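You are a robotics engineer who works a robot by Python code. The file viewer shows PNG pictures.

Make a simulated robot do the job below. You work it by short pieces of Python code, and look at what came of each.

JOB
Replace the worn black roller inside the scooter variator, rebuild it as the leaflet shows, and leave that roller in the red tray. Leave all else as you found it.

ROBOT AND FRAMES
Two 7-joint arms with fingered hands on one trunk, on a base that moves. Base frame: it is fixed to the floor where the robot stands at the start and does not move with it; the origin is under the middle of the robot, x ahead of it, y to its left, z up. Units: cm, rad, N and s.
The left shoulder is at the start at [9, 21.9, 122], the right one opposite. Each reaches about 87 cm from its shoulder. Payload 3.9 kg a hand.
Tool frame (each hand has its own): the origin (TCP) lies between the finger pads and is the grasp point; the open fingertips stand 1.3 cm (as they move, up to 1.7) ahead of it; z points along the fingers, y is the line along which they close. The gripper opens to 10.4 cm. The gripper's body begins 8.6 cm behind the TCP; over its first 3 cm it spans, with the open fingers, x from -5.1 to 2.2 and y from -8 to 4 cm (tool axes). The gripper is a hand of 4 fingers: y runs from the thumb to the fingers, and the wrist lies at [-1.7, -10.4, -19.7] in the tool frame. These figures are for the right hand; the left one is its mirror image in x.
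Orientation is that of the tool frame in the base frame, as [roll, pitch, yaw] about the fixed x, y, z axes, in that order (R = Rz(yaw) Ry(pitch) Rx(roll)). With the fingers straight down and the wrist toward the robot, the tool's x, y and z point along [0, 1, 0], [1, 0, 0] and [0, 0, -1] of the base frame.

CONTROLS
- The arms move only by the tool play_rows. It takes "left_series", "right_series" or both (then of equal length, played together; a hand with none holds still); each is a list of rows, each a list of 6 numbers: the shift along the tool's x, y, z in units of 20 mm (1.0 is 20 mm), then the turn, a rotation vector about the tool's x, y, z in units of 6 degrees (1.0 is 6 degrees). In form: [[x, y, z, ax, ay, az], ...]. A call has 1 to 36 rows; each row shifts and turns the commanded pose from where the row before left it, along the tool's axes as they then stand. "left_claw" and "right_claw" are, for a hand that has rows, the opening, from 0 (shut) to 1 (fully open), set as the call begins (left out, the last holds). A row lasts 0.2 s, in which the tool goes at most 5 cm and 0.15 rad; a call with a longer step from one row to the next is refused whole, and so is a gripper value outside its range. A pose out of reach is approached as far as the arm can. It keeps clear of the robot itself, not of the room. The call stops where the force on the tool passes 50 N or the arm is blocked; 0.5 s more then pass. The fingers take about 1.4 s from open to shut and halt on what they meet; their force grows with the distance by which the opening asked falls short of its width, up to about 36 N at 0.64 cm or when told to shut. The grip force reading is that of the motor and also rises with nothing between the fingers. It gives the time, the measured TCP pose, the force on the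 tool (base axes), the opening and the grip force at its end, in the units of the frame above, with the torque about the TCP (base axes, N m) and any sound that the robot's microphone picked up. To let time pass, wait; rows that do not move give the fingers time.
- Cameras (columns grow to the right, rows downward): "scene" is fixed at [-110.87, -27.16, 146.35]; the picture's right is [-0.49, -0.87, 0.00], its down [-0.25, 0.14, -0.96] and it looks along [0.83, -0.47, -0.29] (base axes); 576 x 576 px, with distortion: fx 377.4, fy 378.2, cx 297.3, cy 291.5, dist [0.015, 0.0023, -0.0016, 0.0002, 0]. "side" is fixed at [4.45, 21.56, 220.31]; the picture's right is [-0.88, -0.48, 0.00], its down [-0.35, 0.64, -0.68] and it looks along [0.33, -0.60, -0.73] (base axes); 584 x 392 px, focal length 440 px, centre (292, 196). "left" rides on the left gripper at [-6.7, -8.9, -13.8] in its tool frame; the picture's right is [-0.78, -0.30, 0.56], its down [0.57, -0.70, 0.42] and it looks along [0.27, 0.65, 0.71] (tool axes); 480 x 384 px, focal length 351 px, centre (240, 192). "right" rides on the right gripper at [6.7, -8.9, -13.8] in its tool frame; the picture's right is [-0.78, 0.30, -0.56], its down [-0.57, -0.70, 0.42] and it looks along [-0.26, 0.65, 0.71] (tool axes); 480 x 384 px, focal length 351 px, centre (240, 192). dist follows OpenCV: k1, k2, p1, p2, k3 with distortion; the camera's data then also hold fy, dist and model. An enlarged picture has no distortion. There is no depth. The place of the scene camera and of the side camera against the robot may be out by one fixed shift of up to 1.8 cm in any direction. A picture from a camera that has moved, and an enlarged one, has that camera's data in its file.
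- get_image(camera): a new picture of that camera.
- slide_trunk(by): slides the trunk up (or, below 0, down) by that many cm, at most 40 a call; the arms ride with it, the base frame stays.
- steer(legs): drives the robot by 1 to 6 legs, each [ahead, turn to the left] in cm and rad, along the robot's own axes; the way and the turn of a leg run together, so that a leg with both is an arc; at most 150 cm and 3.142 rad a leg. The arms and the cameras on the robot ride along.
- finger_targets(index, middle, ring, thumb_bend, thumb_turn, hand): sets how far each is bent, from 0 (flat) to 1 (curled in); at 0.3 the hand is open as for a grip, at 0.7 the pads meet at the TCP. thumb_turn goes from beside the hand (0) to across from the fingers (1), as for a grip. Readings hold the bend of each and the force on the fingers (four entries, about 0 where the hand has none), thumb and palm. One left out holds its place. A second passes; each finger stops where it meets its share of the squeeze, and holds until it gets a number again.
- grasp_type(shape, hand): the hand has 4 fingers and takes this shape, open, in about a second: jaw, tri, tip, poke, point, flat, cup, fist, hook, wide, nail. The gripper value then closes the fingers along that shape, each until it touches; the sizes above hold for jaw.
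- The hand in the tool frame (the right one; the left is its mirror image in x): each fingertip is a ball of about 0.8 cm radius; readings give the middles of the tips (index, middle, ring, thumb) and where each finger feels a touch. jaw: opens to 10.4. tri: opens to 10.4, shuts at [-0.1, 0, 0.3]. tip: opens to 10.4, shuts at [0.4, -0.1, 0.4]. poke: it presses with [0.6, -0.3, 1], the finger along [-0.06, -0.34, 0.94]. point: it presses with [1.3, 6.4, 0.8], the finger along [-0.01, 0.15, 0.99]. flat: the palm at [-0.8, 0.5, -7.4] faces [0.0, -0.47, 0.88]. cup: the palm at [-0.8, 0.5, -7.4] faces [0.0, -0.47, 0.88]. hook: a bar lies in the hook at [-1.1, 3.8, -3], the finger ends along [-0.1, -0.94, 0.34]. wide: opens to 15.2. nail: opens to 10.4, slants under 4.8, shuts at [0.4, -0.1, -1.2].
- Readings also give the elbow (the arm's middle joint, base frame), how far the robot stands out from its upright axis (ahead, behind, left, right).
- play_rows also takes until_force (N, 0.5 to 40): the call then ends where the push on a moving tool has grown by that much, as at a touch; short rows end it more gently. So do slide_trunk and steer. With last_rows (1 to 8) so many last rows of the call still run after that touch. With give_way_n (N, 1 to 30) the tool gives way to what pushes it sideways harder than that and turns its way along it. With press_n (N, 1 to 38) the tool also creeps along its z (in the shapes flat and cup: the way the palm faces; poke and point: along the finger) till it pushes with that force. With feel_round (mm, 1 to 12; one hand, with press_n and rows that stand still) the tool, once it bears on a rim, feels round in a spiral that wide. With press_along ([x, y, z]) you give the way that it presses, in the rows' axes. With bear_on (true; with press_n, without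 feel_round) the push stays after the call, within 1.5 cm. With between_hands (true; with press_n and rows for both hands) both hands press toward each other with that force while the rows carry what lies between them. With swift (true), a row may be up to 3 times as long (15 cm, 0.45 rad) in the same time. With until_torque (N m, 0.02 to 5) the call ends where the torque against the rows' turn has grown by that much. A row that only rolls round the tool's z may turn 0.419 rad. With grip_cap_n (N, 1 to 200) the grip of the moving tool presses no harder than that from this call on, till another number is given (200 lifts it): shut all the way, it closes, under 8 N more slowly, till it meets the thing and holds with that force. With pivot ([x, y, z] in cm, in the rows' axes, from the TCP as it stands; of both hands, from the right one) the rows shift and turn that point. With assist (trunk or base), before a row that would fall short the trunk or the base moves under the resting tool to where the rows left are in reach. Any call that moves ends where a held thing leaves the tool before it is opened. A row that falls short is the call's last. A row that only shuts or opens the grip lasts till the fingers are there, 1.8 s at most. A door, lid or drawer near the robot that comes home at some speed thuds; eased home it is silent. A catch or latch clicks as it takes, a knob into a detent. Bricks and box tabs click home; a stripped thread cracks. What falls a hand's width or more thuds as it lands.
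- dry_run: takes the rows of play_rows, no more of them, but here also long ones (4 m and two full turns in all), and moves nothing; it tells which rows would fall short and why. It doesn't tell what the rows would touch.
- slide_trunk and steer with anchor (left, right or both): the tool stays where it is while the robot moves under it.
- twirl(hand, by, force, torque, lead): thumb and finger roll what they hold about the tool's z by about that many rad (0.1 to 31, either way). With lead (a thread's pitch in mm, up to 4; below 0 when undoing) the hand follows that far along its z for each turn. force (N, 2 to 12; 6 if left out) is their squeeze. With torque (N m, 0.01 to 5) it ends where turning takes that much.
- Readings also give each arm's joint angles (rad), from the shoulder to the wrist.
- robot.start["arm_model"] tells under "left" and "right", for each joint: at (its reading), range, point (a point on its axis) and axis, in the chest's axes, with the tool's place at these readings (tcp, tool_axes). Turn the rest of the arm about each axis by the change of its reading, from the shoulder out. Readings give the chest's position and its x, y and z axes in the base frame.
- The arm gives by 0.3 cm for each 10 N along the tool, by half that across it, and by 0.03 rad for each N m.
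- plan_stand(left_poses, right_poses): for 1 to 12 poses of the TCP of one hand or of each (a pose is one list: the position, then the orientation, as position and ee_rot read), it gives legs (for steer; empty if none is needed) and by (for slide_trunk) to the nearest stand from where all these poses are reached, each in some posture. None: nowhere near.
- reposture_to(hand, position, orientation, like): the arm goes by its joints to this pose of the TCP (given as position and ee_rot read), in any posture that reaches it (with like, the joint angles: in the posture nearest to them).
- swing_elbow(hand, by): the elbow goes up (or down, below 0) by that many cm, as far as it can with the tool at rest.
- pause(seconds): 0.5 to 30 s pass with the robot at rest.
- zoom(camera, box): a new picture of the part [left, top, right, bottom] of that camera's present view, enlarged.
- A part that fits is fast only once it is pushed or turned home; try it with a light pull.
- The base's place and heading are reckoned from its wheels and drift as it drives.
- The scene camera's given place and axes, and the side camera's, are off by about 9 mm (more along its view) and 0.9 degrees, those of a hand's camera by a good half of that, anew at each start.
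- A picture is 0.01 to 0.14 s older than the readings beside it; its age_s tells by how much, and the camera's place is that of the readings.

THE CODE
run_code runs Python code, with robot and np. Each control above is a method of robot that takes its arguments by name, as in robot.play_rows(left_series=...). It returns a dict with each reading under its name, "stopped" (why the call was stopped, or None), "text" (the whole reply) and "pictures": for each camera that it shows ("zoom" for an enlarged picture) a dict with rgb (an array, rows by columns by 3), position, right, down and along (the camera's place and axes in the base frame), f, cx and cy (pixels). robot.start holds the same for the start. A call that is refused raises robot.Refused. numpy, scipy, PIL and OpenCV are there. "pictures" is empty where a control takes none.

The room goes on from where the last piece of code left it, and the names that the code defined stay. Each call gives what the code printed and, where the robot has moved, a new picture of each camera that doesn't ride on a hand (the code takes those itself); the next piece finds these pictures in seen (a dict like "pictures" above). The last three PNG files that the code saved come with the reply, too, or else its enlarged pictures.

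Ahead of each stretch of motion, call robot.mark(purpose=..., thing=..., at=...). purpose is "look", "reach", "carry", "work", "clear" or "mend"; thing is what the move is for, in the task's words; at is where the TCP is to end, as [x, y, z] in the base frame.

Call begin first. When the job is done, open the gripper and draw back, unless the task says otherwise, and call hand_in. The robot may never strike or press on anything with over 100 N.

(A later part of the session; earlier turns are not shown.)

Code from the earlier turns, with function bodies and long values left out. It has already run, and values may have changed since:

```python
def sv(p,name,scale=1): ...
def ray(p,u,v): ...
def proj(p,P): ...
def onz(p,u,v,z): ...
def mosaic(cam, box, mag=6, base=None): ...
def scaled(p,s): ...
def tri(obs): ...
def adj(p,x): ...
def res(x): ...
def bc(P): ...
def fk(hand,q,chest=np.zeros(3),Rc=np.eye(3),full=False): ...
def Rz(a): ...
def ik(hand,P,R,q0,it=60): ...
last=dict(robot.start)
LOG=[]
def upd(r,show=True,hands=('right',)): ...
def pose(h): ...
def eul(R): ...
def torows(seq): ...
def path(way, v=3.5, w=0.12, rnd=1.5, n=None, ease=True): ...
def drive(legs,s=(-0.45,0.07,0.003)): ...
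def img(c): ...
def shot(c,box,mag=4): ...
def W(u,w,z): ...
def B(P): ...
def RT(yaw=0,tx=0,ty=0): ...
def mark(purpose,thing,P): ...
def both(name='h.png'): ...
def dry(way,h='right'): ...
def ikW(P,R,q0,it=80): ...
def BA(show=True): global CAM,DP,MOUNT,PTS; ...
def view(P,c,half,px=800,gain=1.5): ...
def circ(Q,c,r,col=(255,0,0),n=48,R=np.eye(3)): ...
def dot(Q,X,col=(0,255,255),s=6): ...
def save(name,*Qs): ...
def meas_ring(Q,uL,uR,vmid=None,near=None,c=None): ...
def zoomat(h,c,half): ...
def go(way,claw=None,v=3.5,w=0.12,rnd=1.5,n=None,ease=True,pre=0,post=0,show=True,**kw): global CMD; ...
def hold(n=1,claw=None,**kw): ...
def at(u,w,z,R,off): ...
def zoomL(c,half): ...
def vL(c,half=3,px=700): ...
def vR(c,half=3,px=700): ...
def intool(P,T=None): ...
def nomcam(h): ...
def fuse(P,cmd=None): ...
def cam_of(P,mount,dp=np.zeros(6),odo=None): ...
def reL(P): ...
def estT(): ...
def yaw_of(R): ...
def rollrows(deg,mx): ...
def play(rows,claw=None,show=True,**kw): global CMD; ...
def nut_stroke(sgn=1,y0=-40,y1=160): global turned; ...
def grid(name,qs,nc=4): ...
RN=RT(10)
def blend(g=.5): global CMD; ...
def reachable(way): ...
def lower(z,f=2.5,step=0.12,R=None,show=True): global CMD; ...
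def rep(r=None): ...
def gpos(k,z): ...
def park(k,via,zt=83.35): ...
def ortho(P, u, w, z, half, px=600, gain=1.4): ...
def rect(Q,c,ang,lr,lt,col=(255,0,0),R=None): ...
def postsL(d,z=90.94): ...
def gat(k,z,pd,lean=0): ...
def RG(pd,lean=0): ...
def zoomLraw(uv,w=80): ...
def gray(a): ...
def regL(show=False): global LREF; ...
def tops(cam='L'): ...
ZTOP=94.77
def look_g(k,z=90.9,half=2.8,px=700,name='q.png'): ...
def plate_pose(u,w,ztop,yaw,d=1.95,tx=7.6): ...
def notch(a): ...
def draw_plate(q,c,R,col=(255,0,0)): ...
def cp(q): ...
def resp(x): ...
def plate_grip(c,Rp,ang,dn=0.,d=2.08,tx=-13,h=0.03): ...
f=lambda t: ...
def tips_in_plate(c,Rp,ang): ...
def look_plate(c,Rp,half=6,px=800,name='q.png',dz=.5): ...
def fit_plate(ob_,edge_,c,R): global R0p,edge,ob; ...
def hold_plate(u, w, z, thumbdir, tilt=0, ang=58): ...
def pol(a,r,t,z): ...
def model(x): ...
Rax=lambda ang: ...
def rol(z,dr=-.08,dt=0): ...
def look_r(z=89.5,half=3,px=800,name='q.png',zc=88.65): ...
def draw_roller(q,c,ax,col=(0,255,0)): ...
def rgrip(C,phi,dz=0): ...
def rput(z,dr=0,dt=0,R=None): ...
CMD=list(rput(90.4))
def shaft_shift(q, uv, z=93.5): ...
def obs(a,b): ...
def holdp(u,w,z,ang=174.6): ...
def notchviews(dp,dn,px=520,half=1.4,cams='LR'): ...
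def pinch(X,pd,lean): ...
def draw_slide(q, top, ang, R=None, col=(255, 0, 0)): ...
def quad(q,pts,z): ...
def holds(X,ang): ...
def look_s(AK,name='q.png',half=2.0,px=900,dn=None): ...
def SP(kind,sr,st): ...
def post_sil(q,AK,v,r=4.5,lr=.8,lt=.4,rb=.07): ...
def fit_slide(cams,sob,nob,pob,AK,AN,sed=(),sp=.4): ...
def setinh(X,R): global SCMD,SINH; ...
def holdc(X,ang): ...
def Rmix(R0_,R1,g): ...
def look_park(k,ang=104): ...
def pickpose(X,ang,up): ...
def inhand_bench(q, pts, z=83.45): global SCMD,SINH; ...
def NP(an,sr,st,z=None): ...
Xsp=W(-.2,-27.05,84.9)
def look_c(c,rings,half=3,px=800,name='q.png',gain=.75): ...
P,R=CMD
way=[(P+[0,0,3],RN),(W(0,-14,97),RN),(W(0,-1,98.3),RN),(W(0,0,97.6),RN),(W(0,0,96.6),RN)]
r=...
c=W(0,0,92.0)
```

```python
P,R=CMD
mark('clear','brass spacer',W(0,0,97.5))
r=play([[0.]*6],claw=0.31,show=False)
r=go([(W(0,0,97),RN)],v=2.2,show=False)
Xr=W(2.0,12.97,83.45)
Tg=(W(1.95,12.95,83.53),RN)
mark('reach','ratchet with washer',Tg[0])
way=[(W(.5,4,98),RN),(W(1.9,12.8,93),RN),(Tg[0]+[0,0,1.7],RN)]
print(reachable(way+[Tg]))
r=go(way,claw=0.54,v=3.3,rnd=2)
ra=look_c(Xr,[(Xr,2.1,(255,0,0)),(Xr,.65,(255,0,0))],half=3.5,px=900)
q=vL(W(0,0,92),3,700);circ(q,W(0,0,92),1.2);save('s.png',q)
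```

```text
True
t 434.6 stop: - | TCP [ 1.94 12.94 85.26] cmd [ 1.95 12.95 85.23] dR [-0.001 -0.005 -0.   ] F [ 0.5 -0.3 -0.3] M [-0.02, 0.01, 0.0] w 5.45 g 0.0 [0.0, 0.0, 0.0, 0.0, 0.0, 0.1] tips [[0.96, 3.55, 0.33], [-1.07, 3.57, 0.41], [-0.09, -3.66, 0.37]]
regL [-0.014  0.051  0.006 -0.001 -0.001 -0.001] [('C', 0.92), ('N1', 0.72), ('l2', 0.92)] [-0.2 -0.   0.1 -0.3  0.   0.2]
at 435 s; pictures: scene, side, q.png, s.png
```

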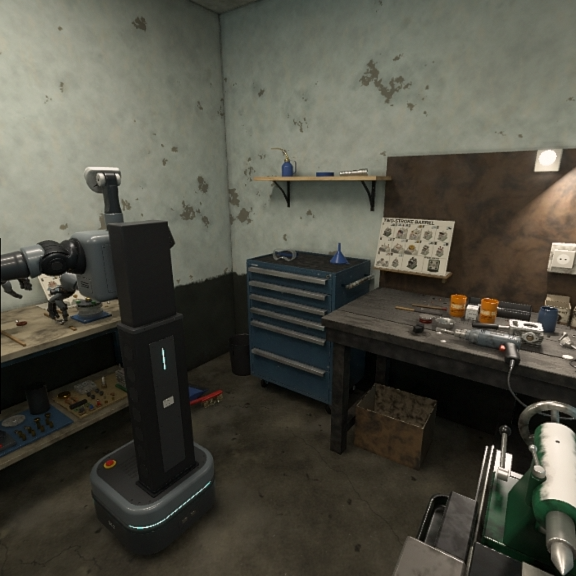

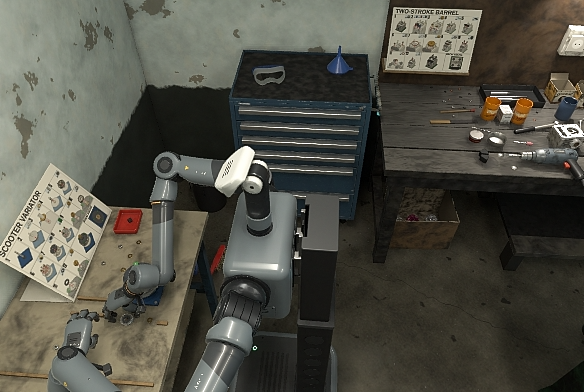

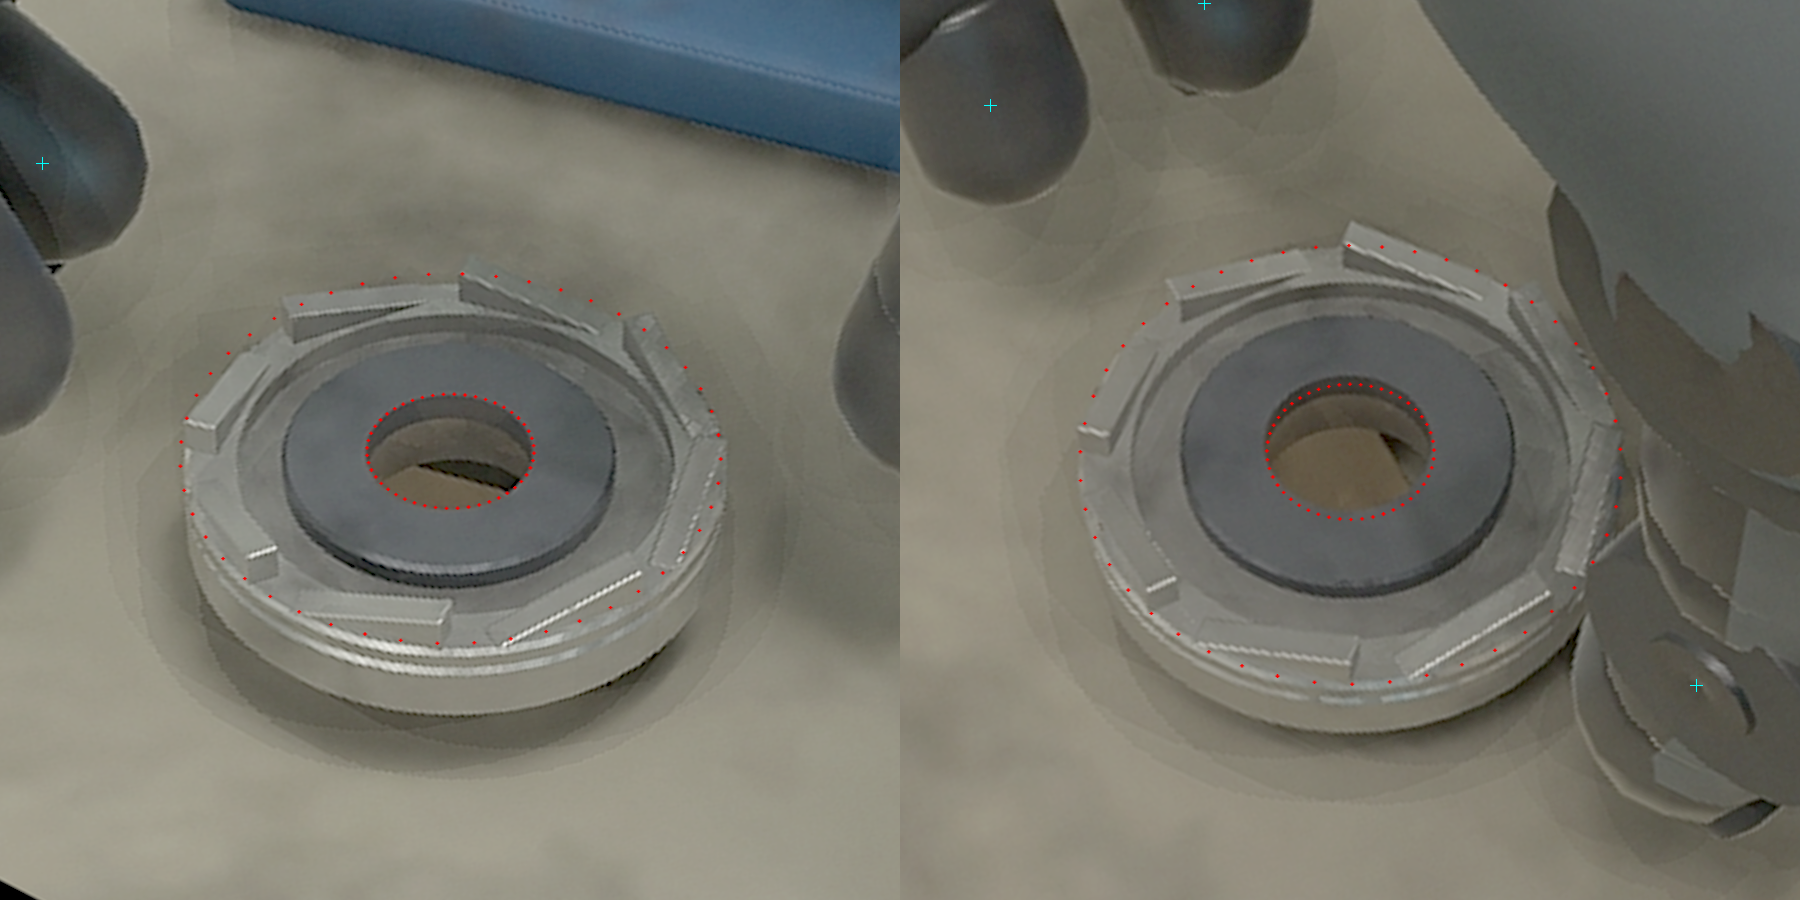

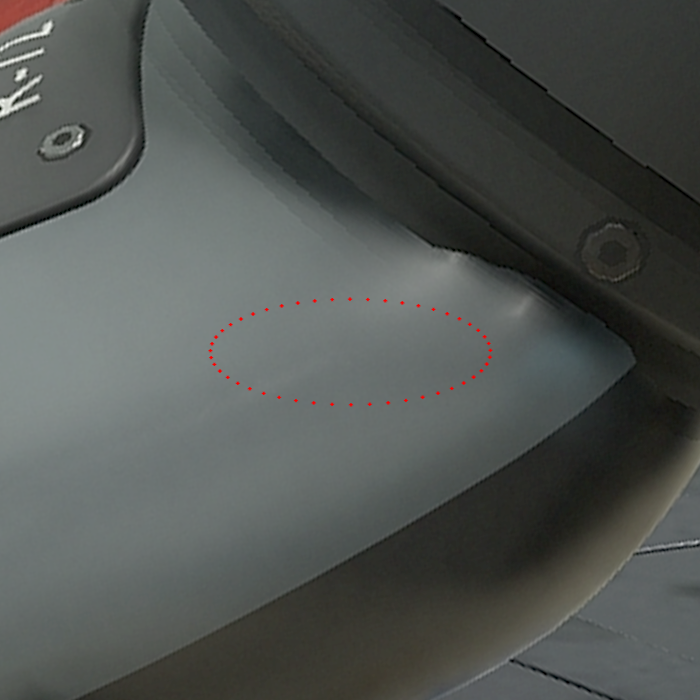

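```python
r=go([(W(1.95,12.97,83.52),RN)],v=0.9,show=False)
r=play([[0.]*6]*3,claw=0,grip_cap_n=8)
print(last['right_touch'])
ra=look_c(Xr,[(Xr,2.1,(255,0,0)),(Xr,.65,(255,0,0))],half=3.5,px=900)
```

```text
t 437.3 stop: - | TCP [ 2.06 13.07 83.59] cmd [ 1.95 12.97 83.52] dR [ 0.001 -0.004 -0.   ] F [-0.1 -0.2  1. ] M [-0.02, -0.01, 0.01] w 3.41 g 8.0 [3.1, 3.8, 0.1, 0.0, 6.6, 0.0] tips [[0.87, 2.54, 0.49], [-1.12, 2.42, 0.45], [-0.13, -2.83, 0.3]]
[[0.8, 1.89, 0.37], [-0.85, 1.88, 0.38], None, [-0.1, -2.04, 0.26]]
regL [-0.031  0.029  0.024 -0.001 -0.001  0.   ] [('N1', 0.97), ('N2', 0.95), ('l2', 0.95)] [-0.2 -0.   0.  -0.1  0.1  0.1]
at 437 s; pictures: scene, side, q.png
```

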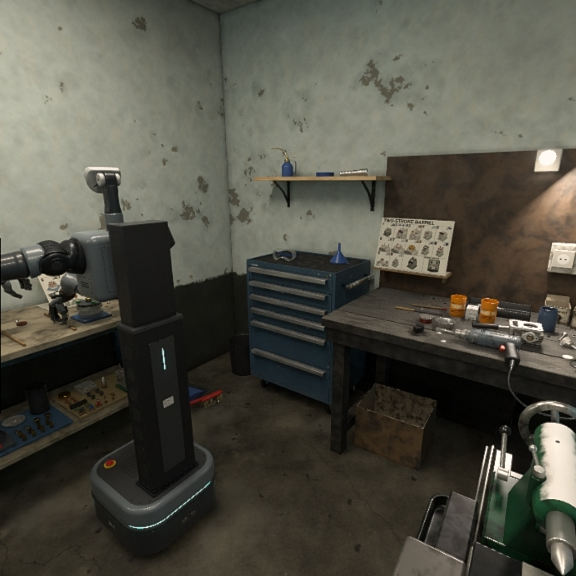

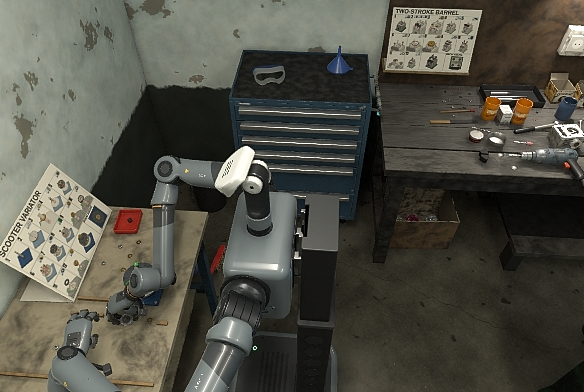

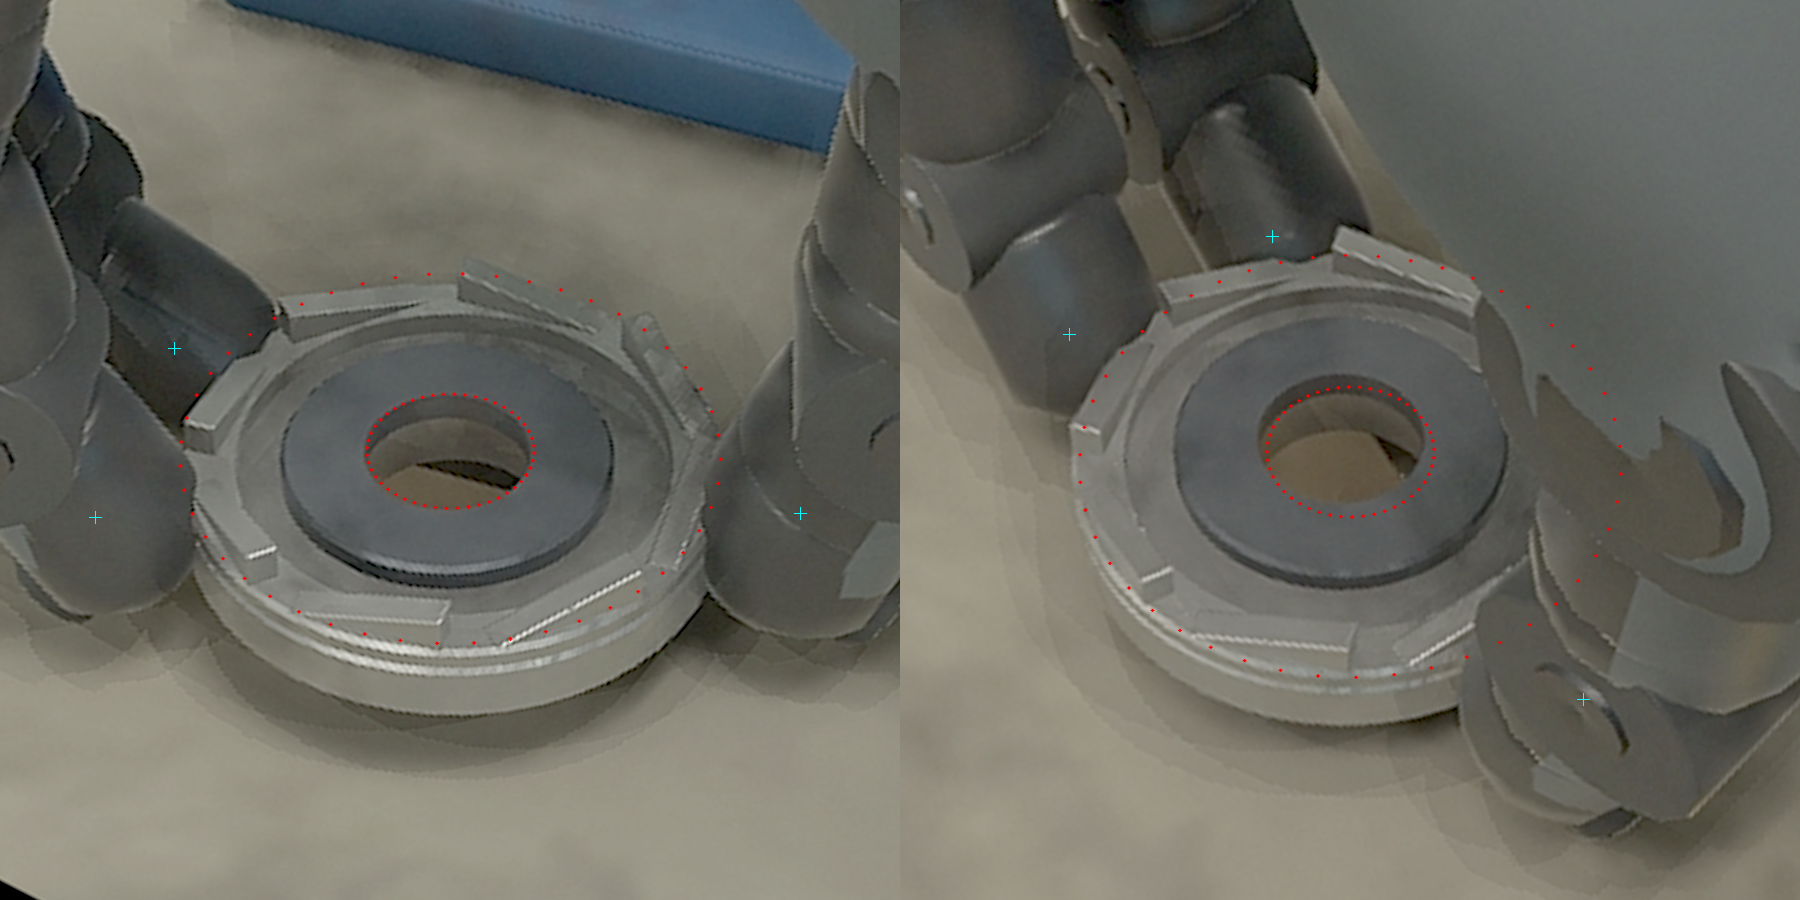

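```python
P,R=CMD
mark('carry','ratchet with washer',W(0,0,92.75))
way=[(P+[0,0,4],RN),(W(1.2,9,96.5),RN),(W(0,1,97.6),RN),(W(-.05,-.03,97),RN),(W(-.05,-.03,95.9),RN)]
r=go(way,v=2.0,rnd=1.5)
c=W(0,0,95.83)
ra=look_c(W(0,0,95.3),[(c,2.1,(255,0,0)),(c,.65,(255,0,0)),(W(0,0,ZTOP),.5,(0,255,0))],half=3,px=900)
q=vL(W(0,0,92),3,700);circ(q,W(0,0,92),1.2);save('s.png',q)
```

```text
t 440.7 stop: - | TCP [-0.01 -0.05 95.74] cmd [-0.05 -0.03 95.9 ] dR [-0.002  0.002  0.001] F [ 0.  -0.1 -0.8] M [-0.01, 0.06, -0.01] w 3.45 g 8.3 [3.3, 3.8, 0.0, 0.0, 7.0, 0.1] tips [[0.87, 2.54, 0.49], [-1.1, 2.27, 0.43], [-0.12, -2.74, 0.26]]
at 441 s; pictures: scene, side, q.png, s.png
```

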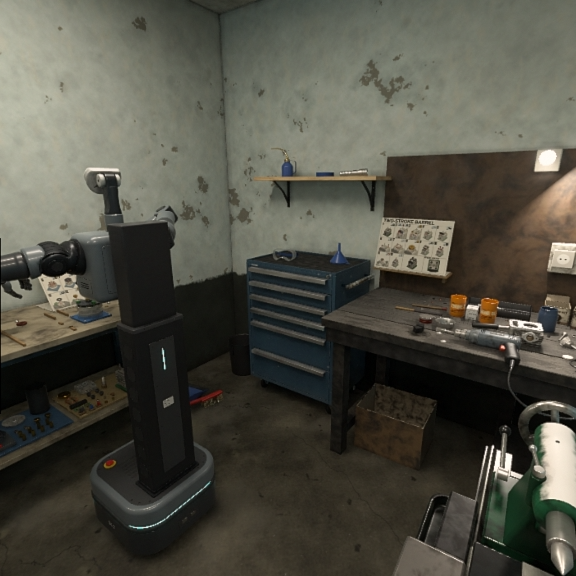

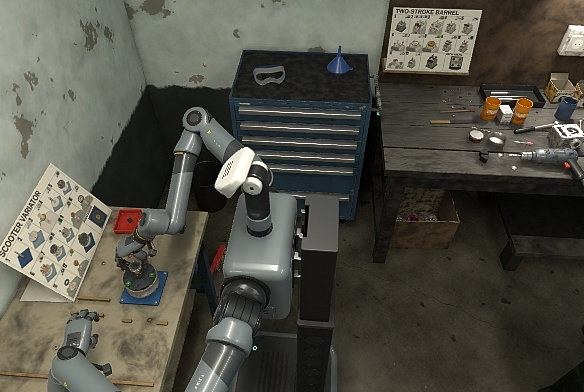

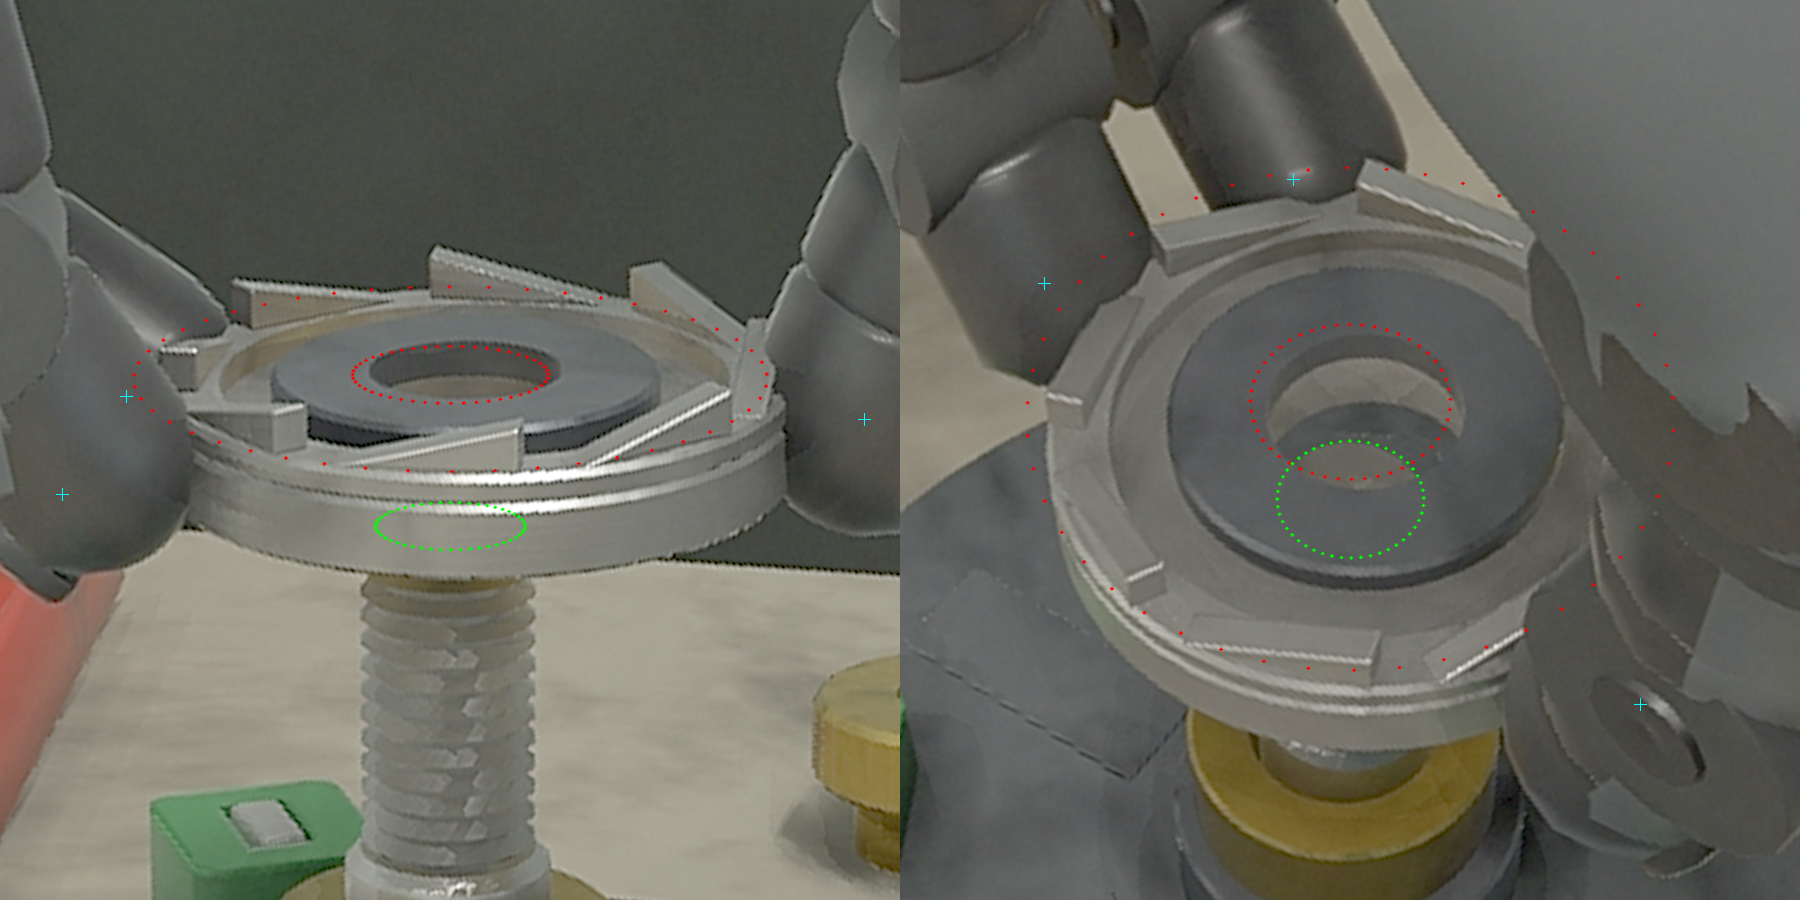

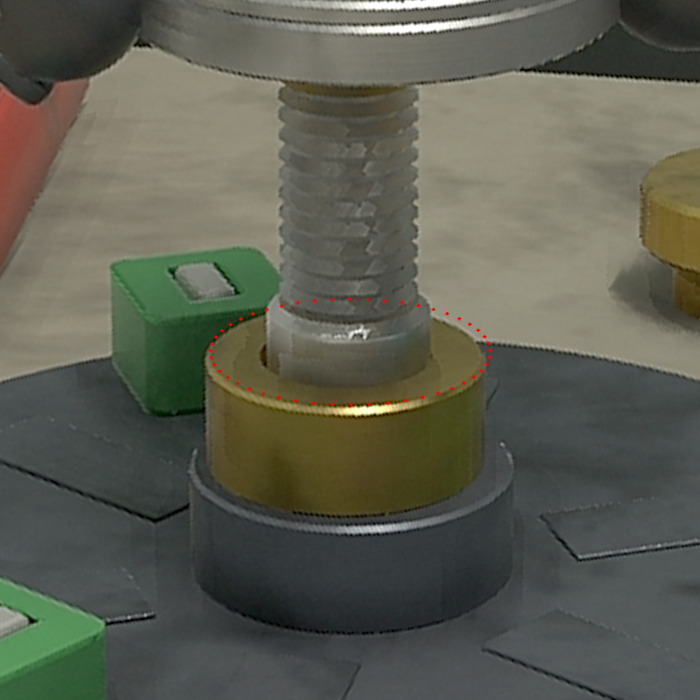

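```python
r=go([(W(0.05,0.0,95.7),RN)],n=1,ease=False,show=False)
r=lower(94.4,f=3,step=0.16)
c=W(0,0,94.33)
ra=look_c(c,[(c,.65,(255,0,0)),(W(0,0,ZTOP),.5,(0,255,0))],half=3,px=900)
```

```text
t 443.5 stop: - | TCP [ 0.08  0.1  94.39] cmd [ 0.05  0.   94.4 ] dR [-0.002  0.003  0.   ] F [ 0.1  0.7 -0.3] M [-0.05, -0.02, 0.03] w 3.45 g 8.1 [3.1, 3.6, 0.1, 0.0, 6.6, 0.0] tips [[0.87, 2.54, 0.49], [-1.1, 2.27, 0.43], [0.04, -2.71, 0.36]]
at 444 s; pictures: scene, side, q.png
```

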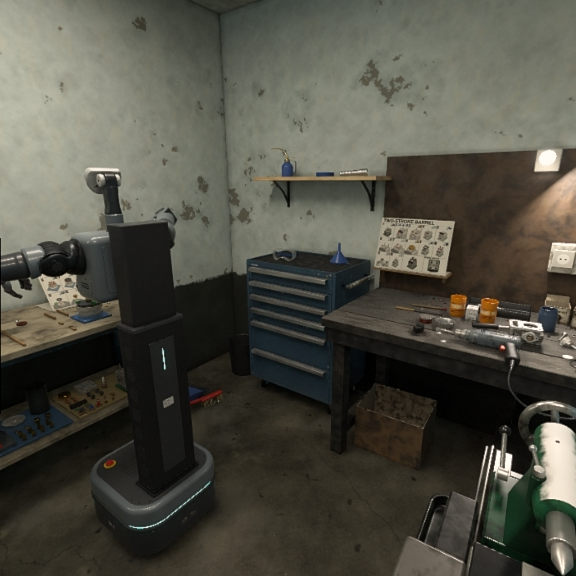

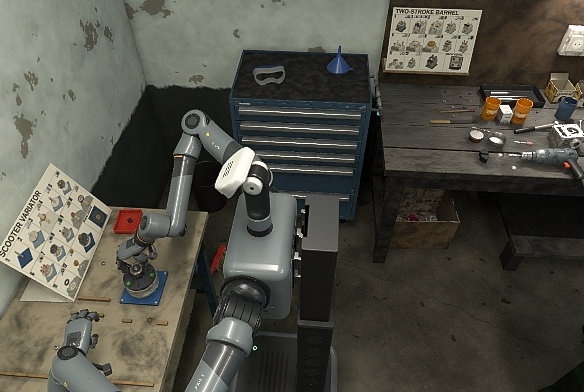

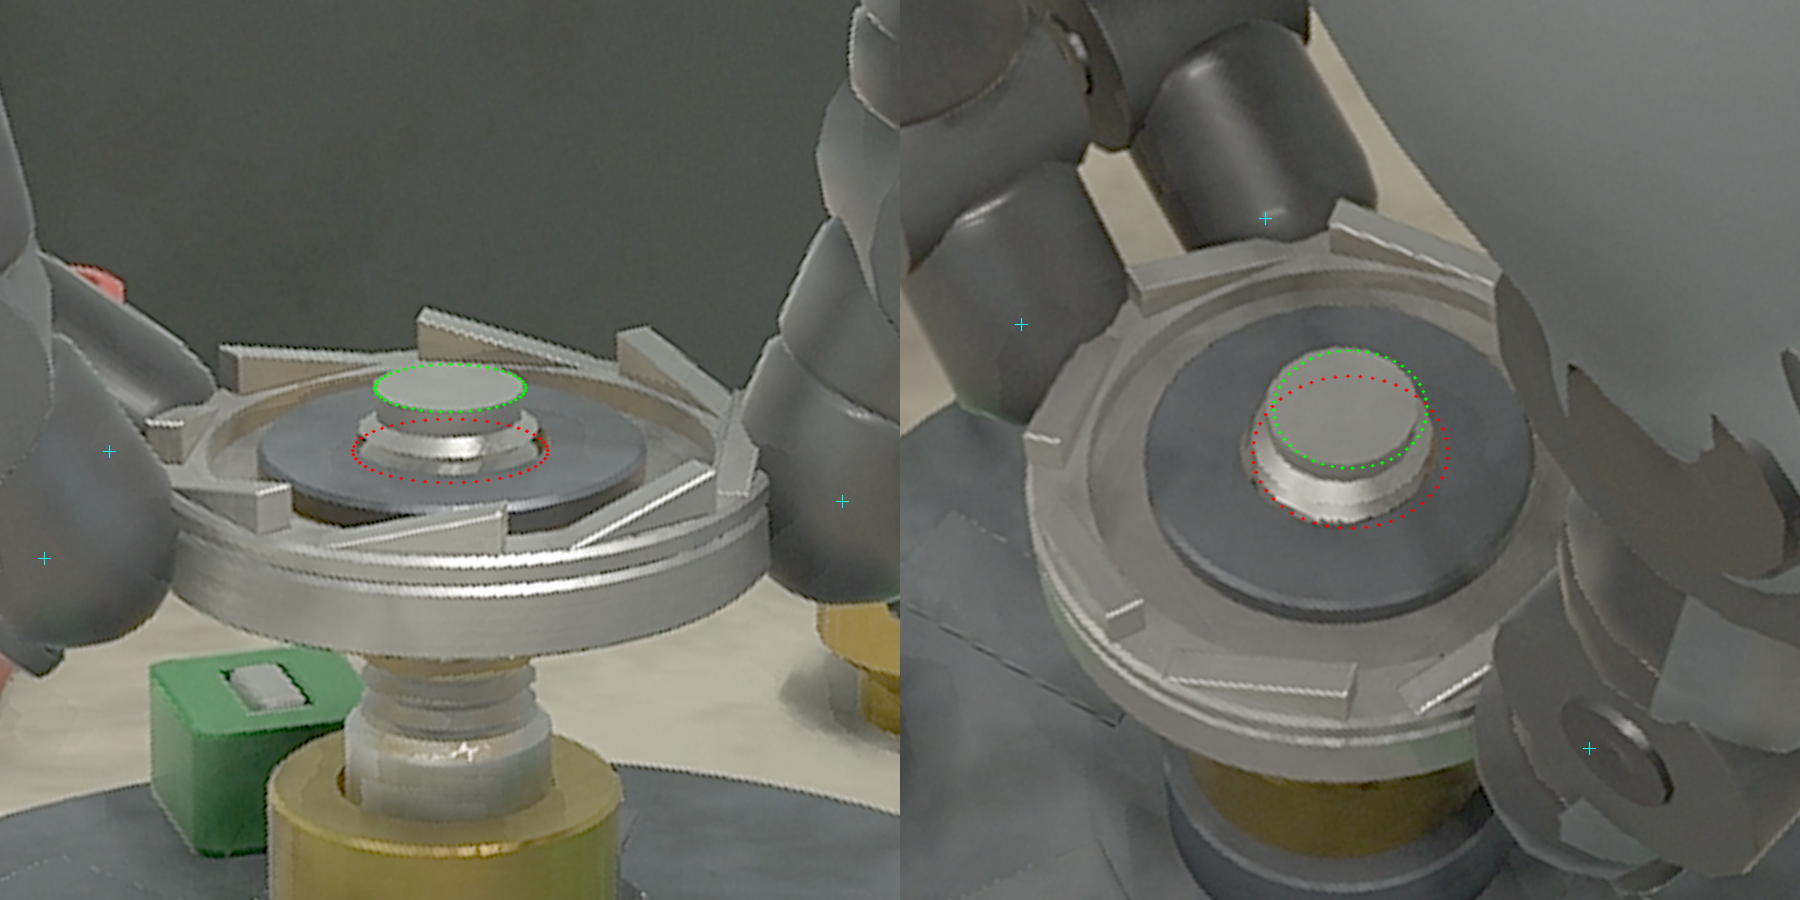

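```python
r=lower(92.68,f=3,step=0.17)
c=W(0,0,92.65)
ra=look_c(c,[(c,.65,(255,0,0)),(c,2.1,(255,0,0)),(W(0,0,ZTOP),.5,(0,255,0))],half=3,px=900)
```

```text
t 446.1 stop: - | TCP [ 0.12  0.03 92.66] cmd [ 0.05  0.   92.68] dR [-0.002  0.001 -0.001] F [-0.4 -0.3  1. ] M [-0.01, -0.04, 0.0] w 3.4 g 7.8 [3.6, 3.4, 0.0, 0.1, 6.4, 0.1] tips [[0.87, 2.54, 0.49], [-1.1, 2.27, 0.43], [0.02, -2.57, 0.33]]
at 446 s; pictures: scene, side, q.png
```

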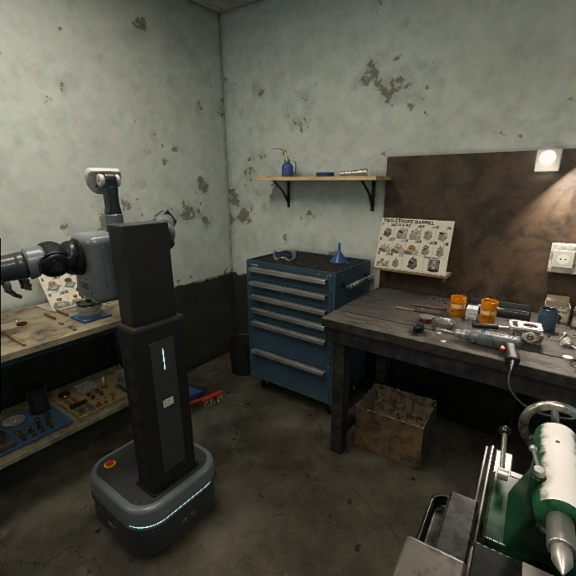

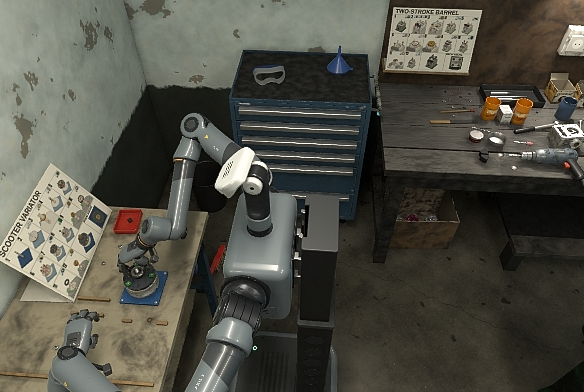

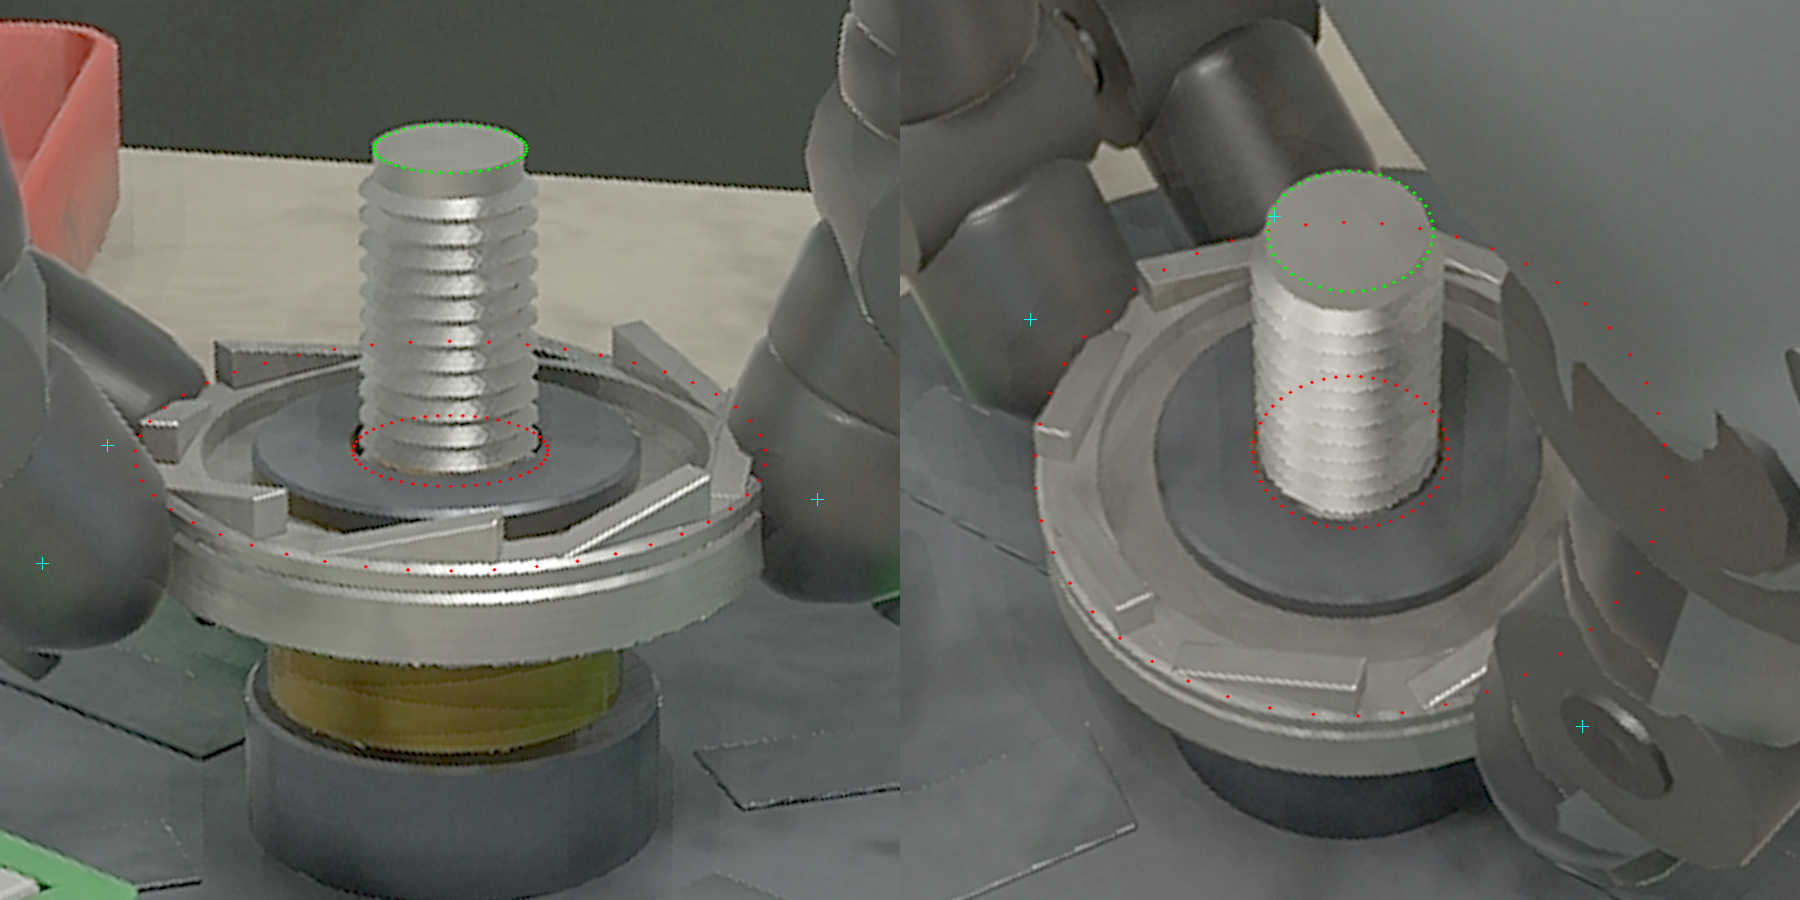

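```python
for l_ in LOG[:45]:
    if l_:
        d={x.split(':')[0]:x.split(':',1)[1] for x in l_.split('\n') if ':' in x}
        if 'right_position' in d:print(d.get('time'),'z',d['right_position'].split(',')[2],'yaw',d['right_ee_rot'].split(',')[2],'F',d.get('right_contact_force'),'M',d.get('right_moment'),'w',d.get('right_grip_width'),'g',d.get('right_grasp_force'),d.get('right_shape'),[x[:160] for x in l_.split('\n') if not x.startswith(('left_','right_','time','trunk','robot x','stands','chest','right joints allow'))])
print([x for x in last['text'].split('\n') if 'allow' in x],last['right_joint angles'])
for y1 in(160,175,190):
    print(y1,reachable([(W(0,0,97),RN),(W(0,0,95.2),RT(85)),(W(0,0,95.2),RT(y1))]))
for y1 in(-40,-55,-70):
    print(y1,reachable([(W(0,0,97),RN),(W(0,0,94.5),RT(y1))]))
```

```text
9.2 z  99.95] yaw  2.01] F  [0.6, -0.6, -0.2] M  [0.03, 0.01, 0.0] w  10.37 g  0.0  jaw []
 10.1 z  100.15] yaw  2.01] F  [-0.3, 0.6, 0.1] M  [-0.03, -0.02, 0.0] w  9.83 g  0.0  tip []
 13.5 z  102.86] yaw  2.01] F  [-0.2, -0.8, -0.3] M  [-0.02, 0.0, 0.06] w  5.08 g  0.0  tip ["left joints allow a turn about the tool's z of: [2.443, -0.698]"]
 18.1 z  103.38] yaw  2.221] F  [-0.1, -0.2, -0.4] M  [-0.02, 0.01, 0.01] w  5.08 g  0.0  tip []
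 19.6 z  94.58] yaw  2.091] F  [-0.2, -0.2, 0.2] M  [0.02, 0.01, -0.01] w  5.02 g  0.0  tip []
 45.9 z  94.93] yaw  -1.054] F  [0.8, 0.3, -0.5] M  [-0.02, -0.01, -0.04] w  3.36 g  0.0  tip ['fingers rolled: -6.283', 'strokes: 3']
 46.8 z  94.92] yaw  -1.054] F  [0.1, 0.2, -0.4] M  [0.02, 0.01, -0.01] w  9.78 g  0.1  tri []
 50.4 z  94.78] yaw  1.316] F  [0.3, 0.1, 0.2] M  [0.06, 0.04, -0.01] w  4.6 g  0.1  tri []
 51.8 z  94.75] yaw  1.32] F  [-0.4, -0.3, -0.7] M  [0.02, -0.01, -0.01] w  2.42 g  8.6  tri []
 55.9 z  94.9] yaw  -1.469] F  [4.0, 0.8, 4.1] M  [-0.03, -0.05, -0.03] w  2.24 g  11.7  tri []
 61.1 z  95.0] yaw  1.316] F  [-0.8, 0.7, 0.6] M  [-0.03, 0.01, 0.01] w  4.33 g  0.0  tri []
 65.6 z  95.02] yaw  -1.472] F  [2.7, 1.3, 2.5] M  [0.0, -0.01, -0.05] w  2.25 g  9.9  tri []
 70.4 z  94.91] yaw  1.315] F  [0.7, 0.5, -0.2] M  [0.02, 0.0, -0.03] w  4.38 g  0.1  tri []
 75.0 z  95.05] yaw  -1.474] F  [4.5, -0.4, 1.3] M  [0.04, -0.05, -0.04] w  2.39 g  9.9  tri []
 79.6 z  95.12] yaw  1.317] F  [0.4, -0.2, 0.0] M  [-0.02, 0.04, 0.03] w  4.4 g  0.1  tri []
 84.1 z  95.24] yaw  -1.475] F  [1.4, -0.2, 0.3] M  [-0.01, -0.01, -0.07] w  2.51 g  10.1  tri []
 88.5 z  95.26] yaw  1.318] F  [0.0, -0.2, 0.3] M  [0.01, 0.0, -0.02] w  4.37 g  0.1  tri []
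 93.2 z  95.29] yaw  -1.474] F  [3.9, 1.7, 0.8] M  [0.02, -0.05, -0.03] w  2.5 g  10.2  tri []
 97.5 z  95.41] yaw  1.315] F  [0.2, -0.8, -0.1] M  [-0.02, 0.02, -0.01] w  4.39 g  0.0  tri []
 102.0 z  95.42] yaw  -1.475] F  [2.1, 1.0, 1.1] M  [-0.02, -0.06, 0.01] w  2.45 g  10.1  tri []
 106.2 z  95.44] yaw  1.314] F  [0.9, -0.7, -0.5] M  [-0.01, -0.01, -0.01] w  4.36 g  0.0  tri []
 111.2 z  95.44] yaw  -1.478] F  [2.3, 0.1, 2.0] M  [0.0, -0.04, 0.01] w  2.27 g  10.1  tri []
 115.5 z  95.6] yaw  1.314] F  [0.1, 0.6, 0.2] M  [0.0, 0.01, -0.01] w  4.26 g  0.1  tri []
 120.2 z  95.5] yaw  -1.478] F  [2.1, 2.8, 1.4] M  [0.01, -0.03, 0.01] w  2.14 g  9.5  tri []
 124.0 z  95.29] yaw  2.183] F  [0.2, 0.1, 0.3] M  [0.0, -0.01, 0.02] w  4.34 g  0.0  tri []
 125.2 z  95.24] yaw  2.188] F  [0.0, -0.9, 0.0] M  [-0.01, -0.03, 0.01] w  2.7 g  7.5  tri []
 126.7 z  97.62] yaw  2.188] F  [0.1, 0.4, 0.1] M  [-0.04, 0.05, -0.05] w  2.56 g  10.6  tri []
 129.3 z  84.39] yaw  2.195] F  [0.5, 0.2, -2.1] M  [0.0, -0.02, -0.01] w  2.57 g  10.1  tri []
 131.5 z  83.78] yaw  2.194] F  [1.5, 0.1, 0.3] M  [0.02, -0.02, 0.03] w  2.62 g  10.5  tri ["stopped in row 8 (right hand): the force on the tool changed by as much as was asked; the commanded pose now lies on the row's line, as far along as the tool go"]
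 133.1 z  83.75] yaw  2.196] F  [-0.5, 0.0, 0.2] M  [-0.01, -0.02, 0.03] w  5.55 g  0.1  tri []
 135.9 z  96.13] yaw  2.194] F  [0.6, -0.1, 0.0] M  [-0.01, 0.0, 0.0] w  5.6 g  0.1  tri []
 137.3 z  92.76] yaw  2.194] F  [0.6, -0.4, -0.6] M  [-0.02, -0.03, 0.02] w  5.6 g  0.1  tri []
 138.6 z  92.79] yaw  2.194] F  [0.3, 0.5, 0.1] M  [0.0, 0.0, 0.01] w  3.69 g  3.6  tri []
 140.8 z  95.96] yaw  2.194] F  [0.5, 1.2, -0.4] M  [-0.03, -0.02, 0.01] w  3.62 g  7.4  tri []
 144.2 z  84.25] yaw  2.194] F  [-0.5, -0.3, -0.1] M  [0.01, 0.03, -0.01] w  3.62 g  8.0  tri []
 144.9 z  83.84] yaw  2.194] F  [-0.4, 0.4, -0.4] M  [0.01, 0.02, 0.01] w  3.5 g  7.6  tri []
 146.7 z  83.54] yaw  2.194] F  [0.0, -0.6, 0.7] M  [0.0, -0.03, 0.0] w  3.56 g  8.2  tri ["stopped in row 6 (right hand): the force on the tool changed by as much as was asked; the commanded pose now lies on the row's line, as far along as the tool go"]
 148.2 z  83.54] yaw  2.194] F  [0.1, -0.3, 0.5] M  [-0.01, 0.05, 0.0] w  5.3 g  0.0  tri []
 150.6 z  96.06] yaw  2.194] F  [-0.1, -0.3, -0.5] M  [-0.04, -0.02, 0.04] w  5.4 g  0.1  tri []
 151.9 z  92.0] yaw  2.203] F  [-0.2, -0.2, -0.4] M  [-0.02, -0.01, 0.01] w  3.98 g  0.0  tri []
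 153.6 z  92.04] yaw  2.203] F  [0.6, 0.5, 0.4] M  [-0.02, -0.03, 0.05] w  1.7 g  5.4  tri []
 156.1 z  96.61] yaw  2.197] F  [-0.3, 0.6, 0.6] M  [0.0, 0.0, -0.02] w  1.59 g  5.4  tri []
 158.8 z  85.43] yaw  2.196] F  [0.2, 0.0, -0.7] M  [-0.03, 0.0, 0.02] w  1.49 g  5.7  tri []
 159.1 z  85.44] yaw  2.196] F  [-0.3, 1.2, 0.0] M  [0.01, 0.04, 0.0] w  1.64 g  5.9  tri []
 160.7 z  85.17] yaw  2.196] F  [0.3, -0.3, 0.3] M  [0.04, -0.01, -0.02] w  1.65 g  5.5  tri ["stopped in row 6 (right hand): the force on the tool changed by as much as was asked; the commanded pose now lies on the row's line, as far along as the tool go"]
["right joints allow a turn about the tool's z of: [1.571, -1.047]"] [1.583, 1.107, -1.92, 2.318, 0.588, -1.011, 1.768]
160 True
175 True
190 True
-40 True
-55 True
-70 True
at 446 s; pictures: scene, side
```

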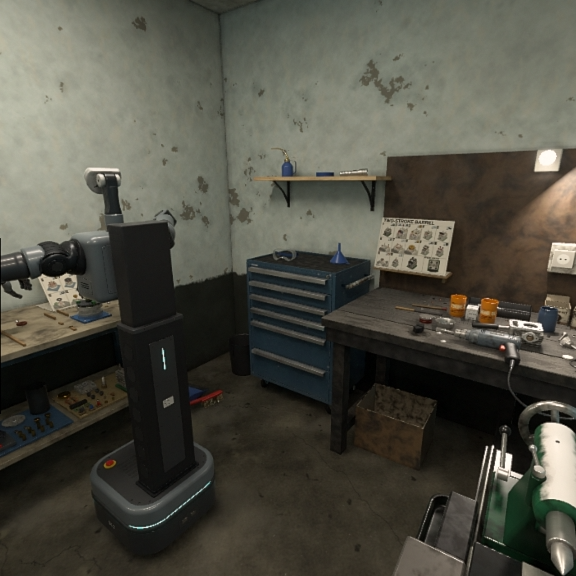

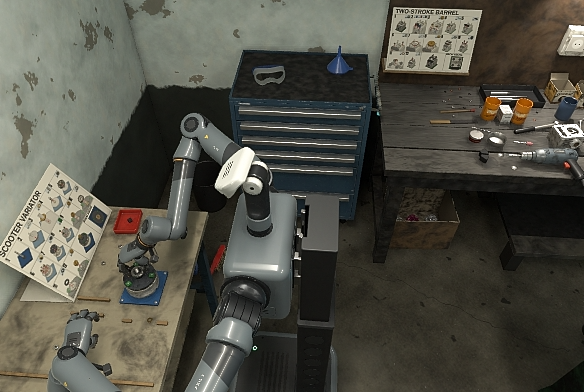

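```python
mark('clear','ratchet with washer',W(0,0,97))
r=play([[0.]*6],claw=0.48,show=False)
r=go([(W(0,0,96.8),RN)],v=2.2,show=False)
Xn=W(-.38,-27.05,83.9)
Tg=(W(-.35,-27.05,83.76),RN)
mark('reach','brass nut',Tg[0])
way=[(W(0,-4,97.6),RN),(W(-.3,-25,92),RN),(Tg[0]+[0,0,1.9],RN)]
r=go(way,claw=0.45,v=3.5,rnd=2.5)
ra=look_c(Xn,[(Xn,1.6,(255,0,0))],half=3,px=800)
q=vL(W(0,0,92.3),3.3,800);circ(q,W(0,0,92.65),2.1);circ(q,W(0,0,92.7),1.3);save('s.png',q)
```

```text
t 451.6 stop: - | TCP [ -0.35 -26.97  85.6 ] cmd [ -0.35 -27.05  85.66] dR [-0.002  0.     0.   ] F [-0.   0.2 -0.6] M [-0.01, 0.0, 0.01] w 4.61 g 0.1 [0.0, 0.0, 0.1, 0.1, 0.1, 0.0] tips [[1.02, 3.02, 0.42], [-1.12, 3.11, 0.34], [-0.02, -3.27, 0.3]]
at 452 s; pictures: scene, side, q.png, s.png
```

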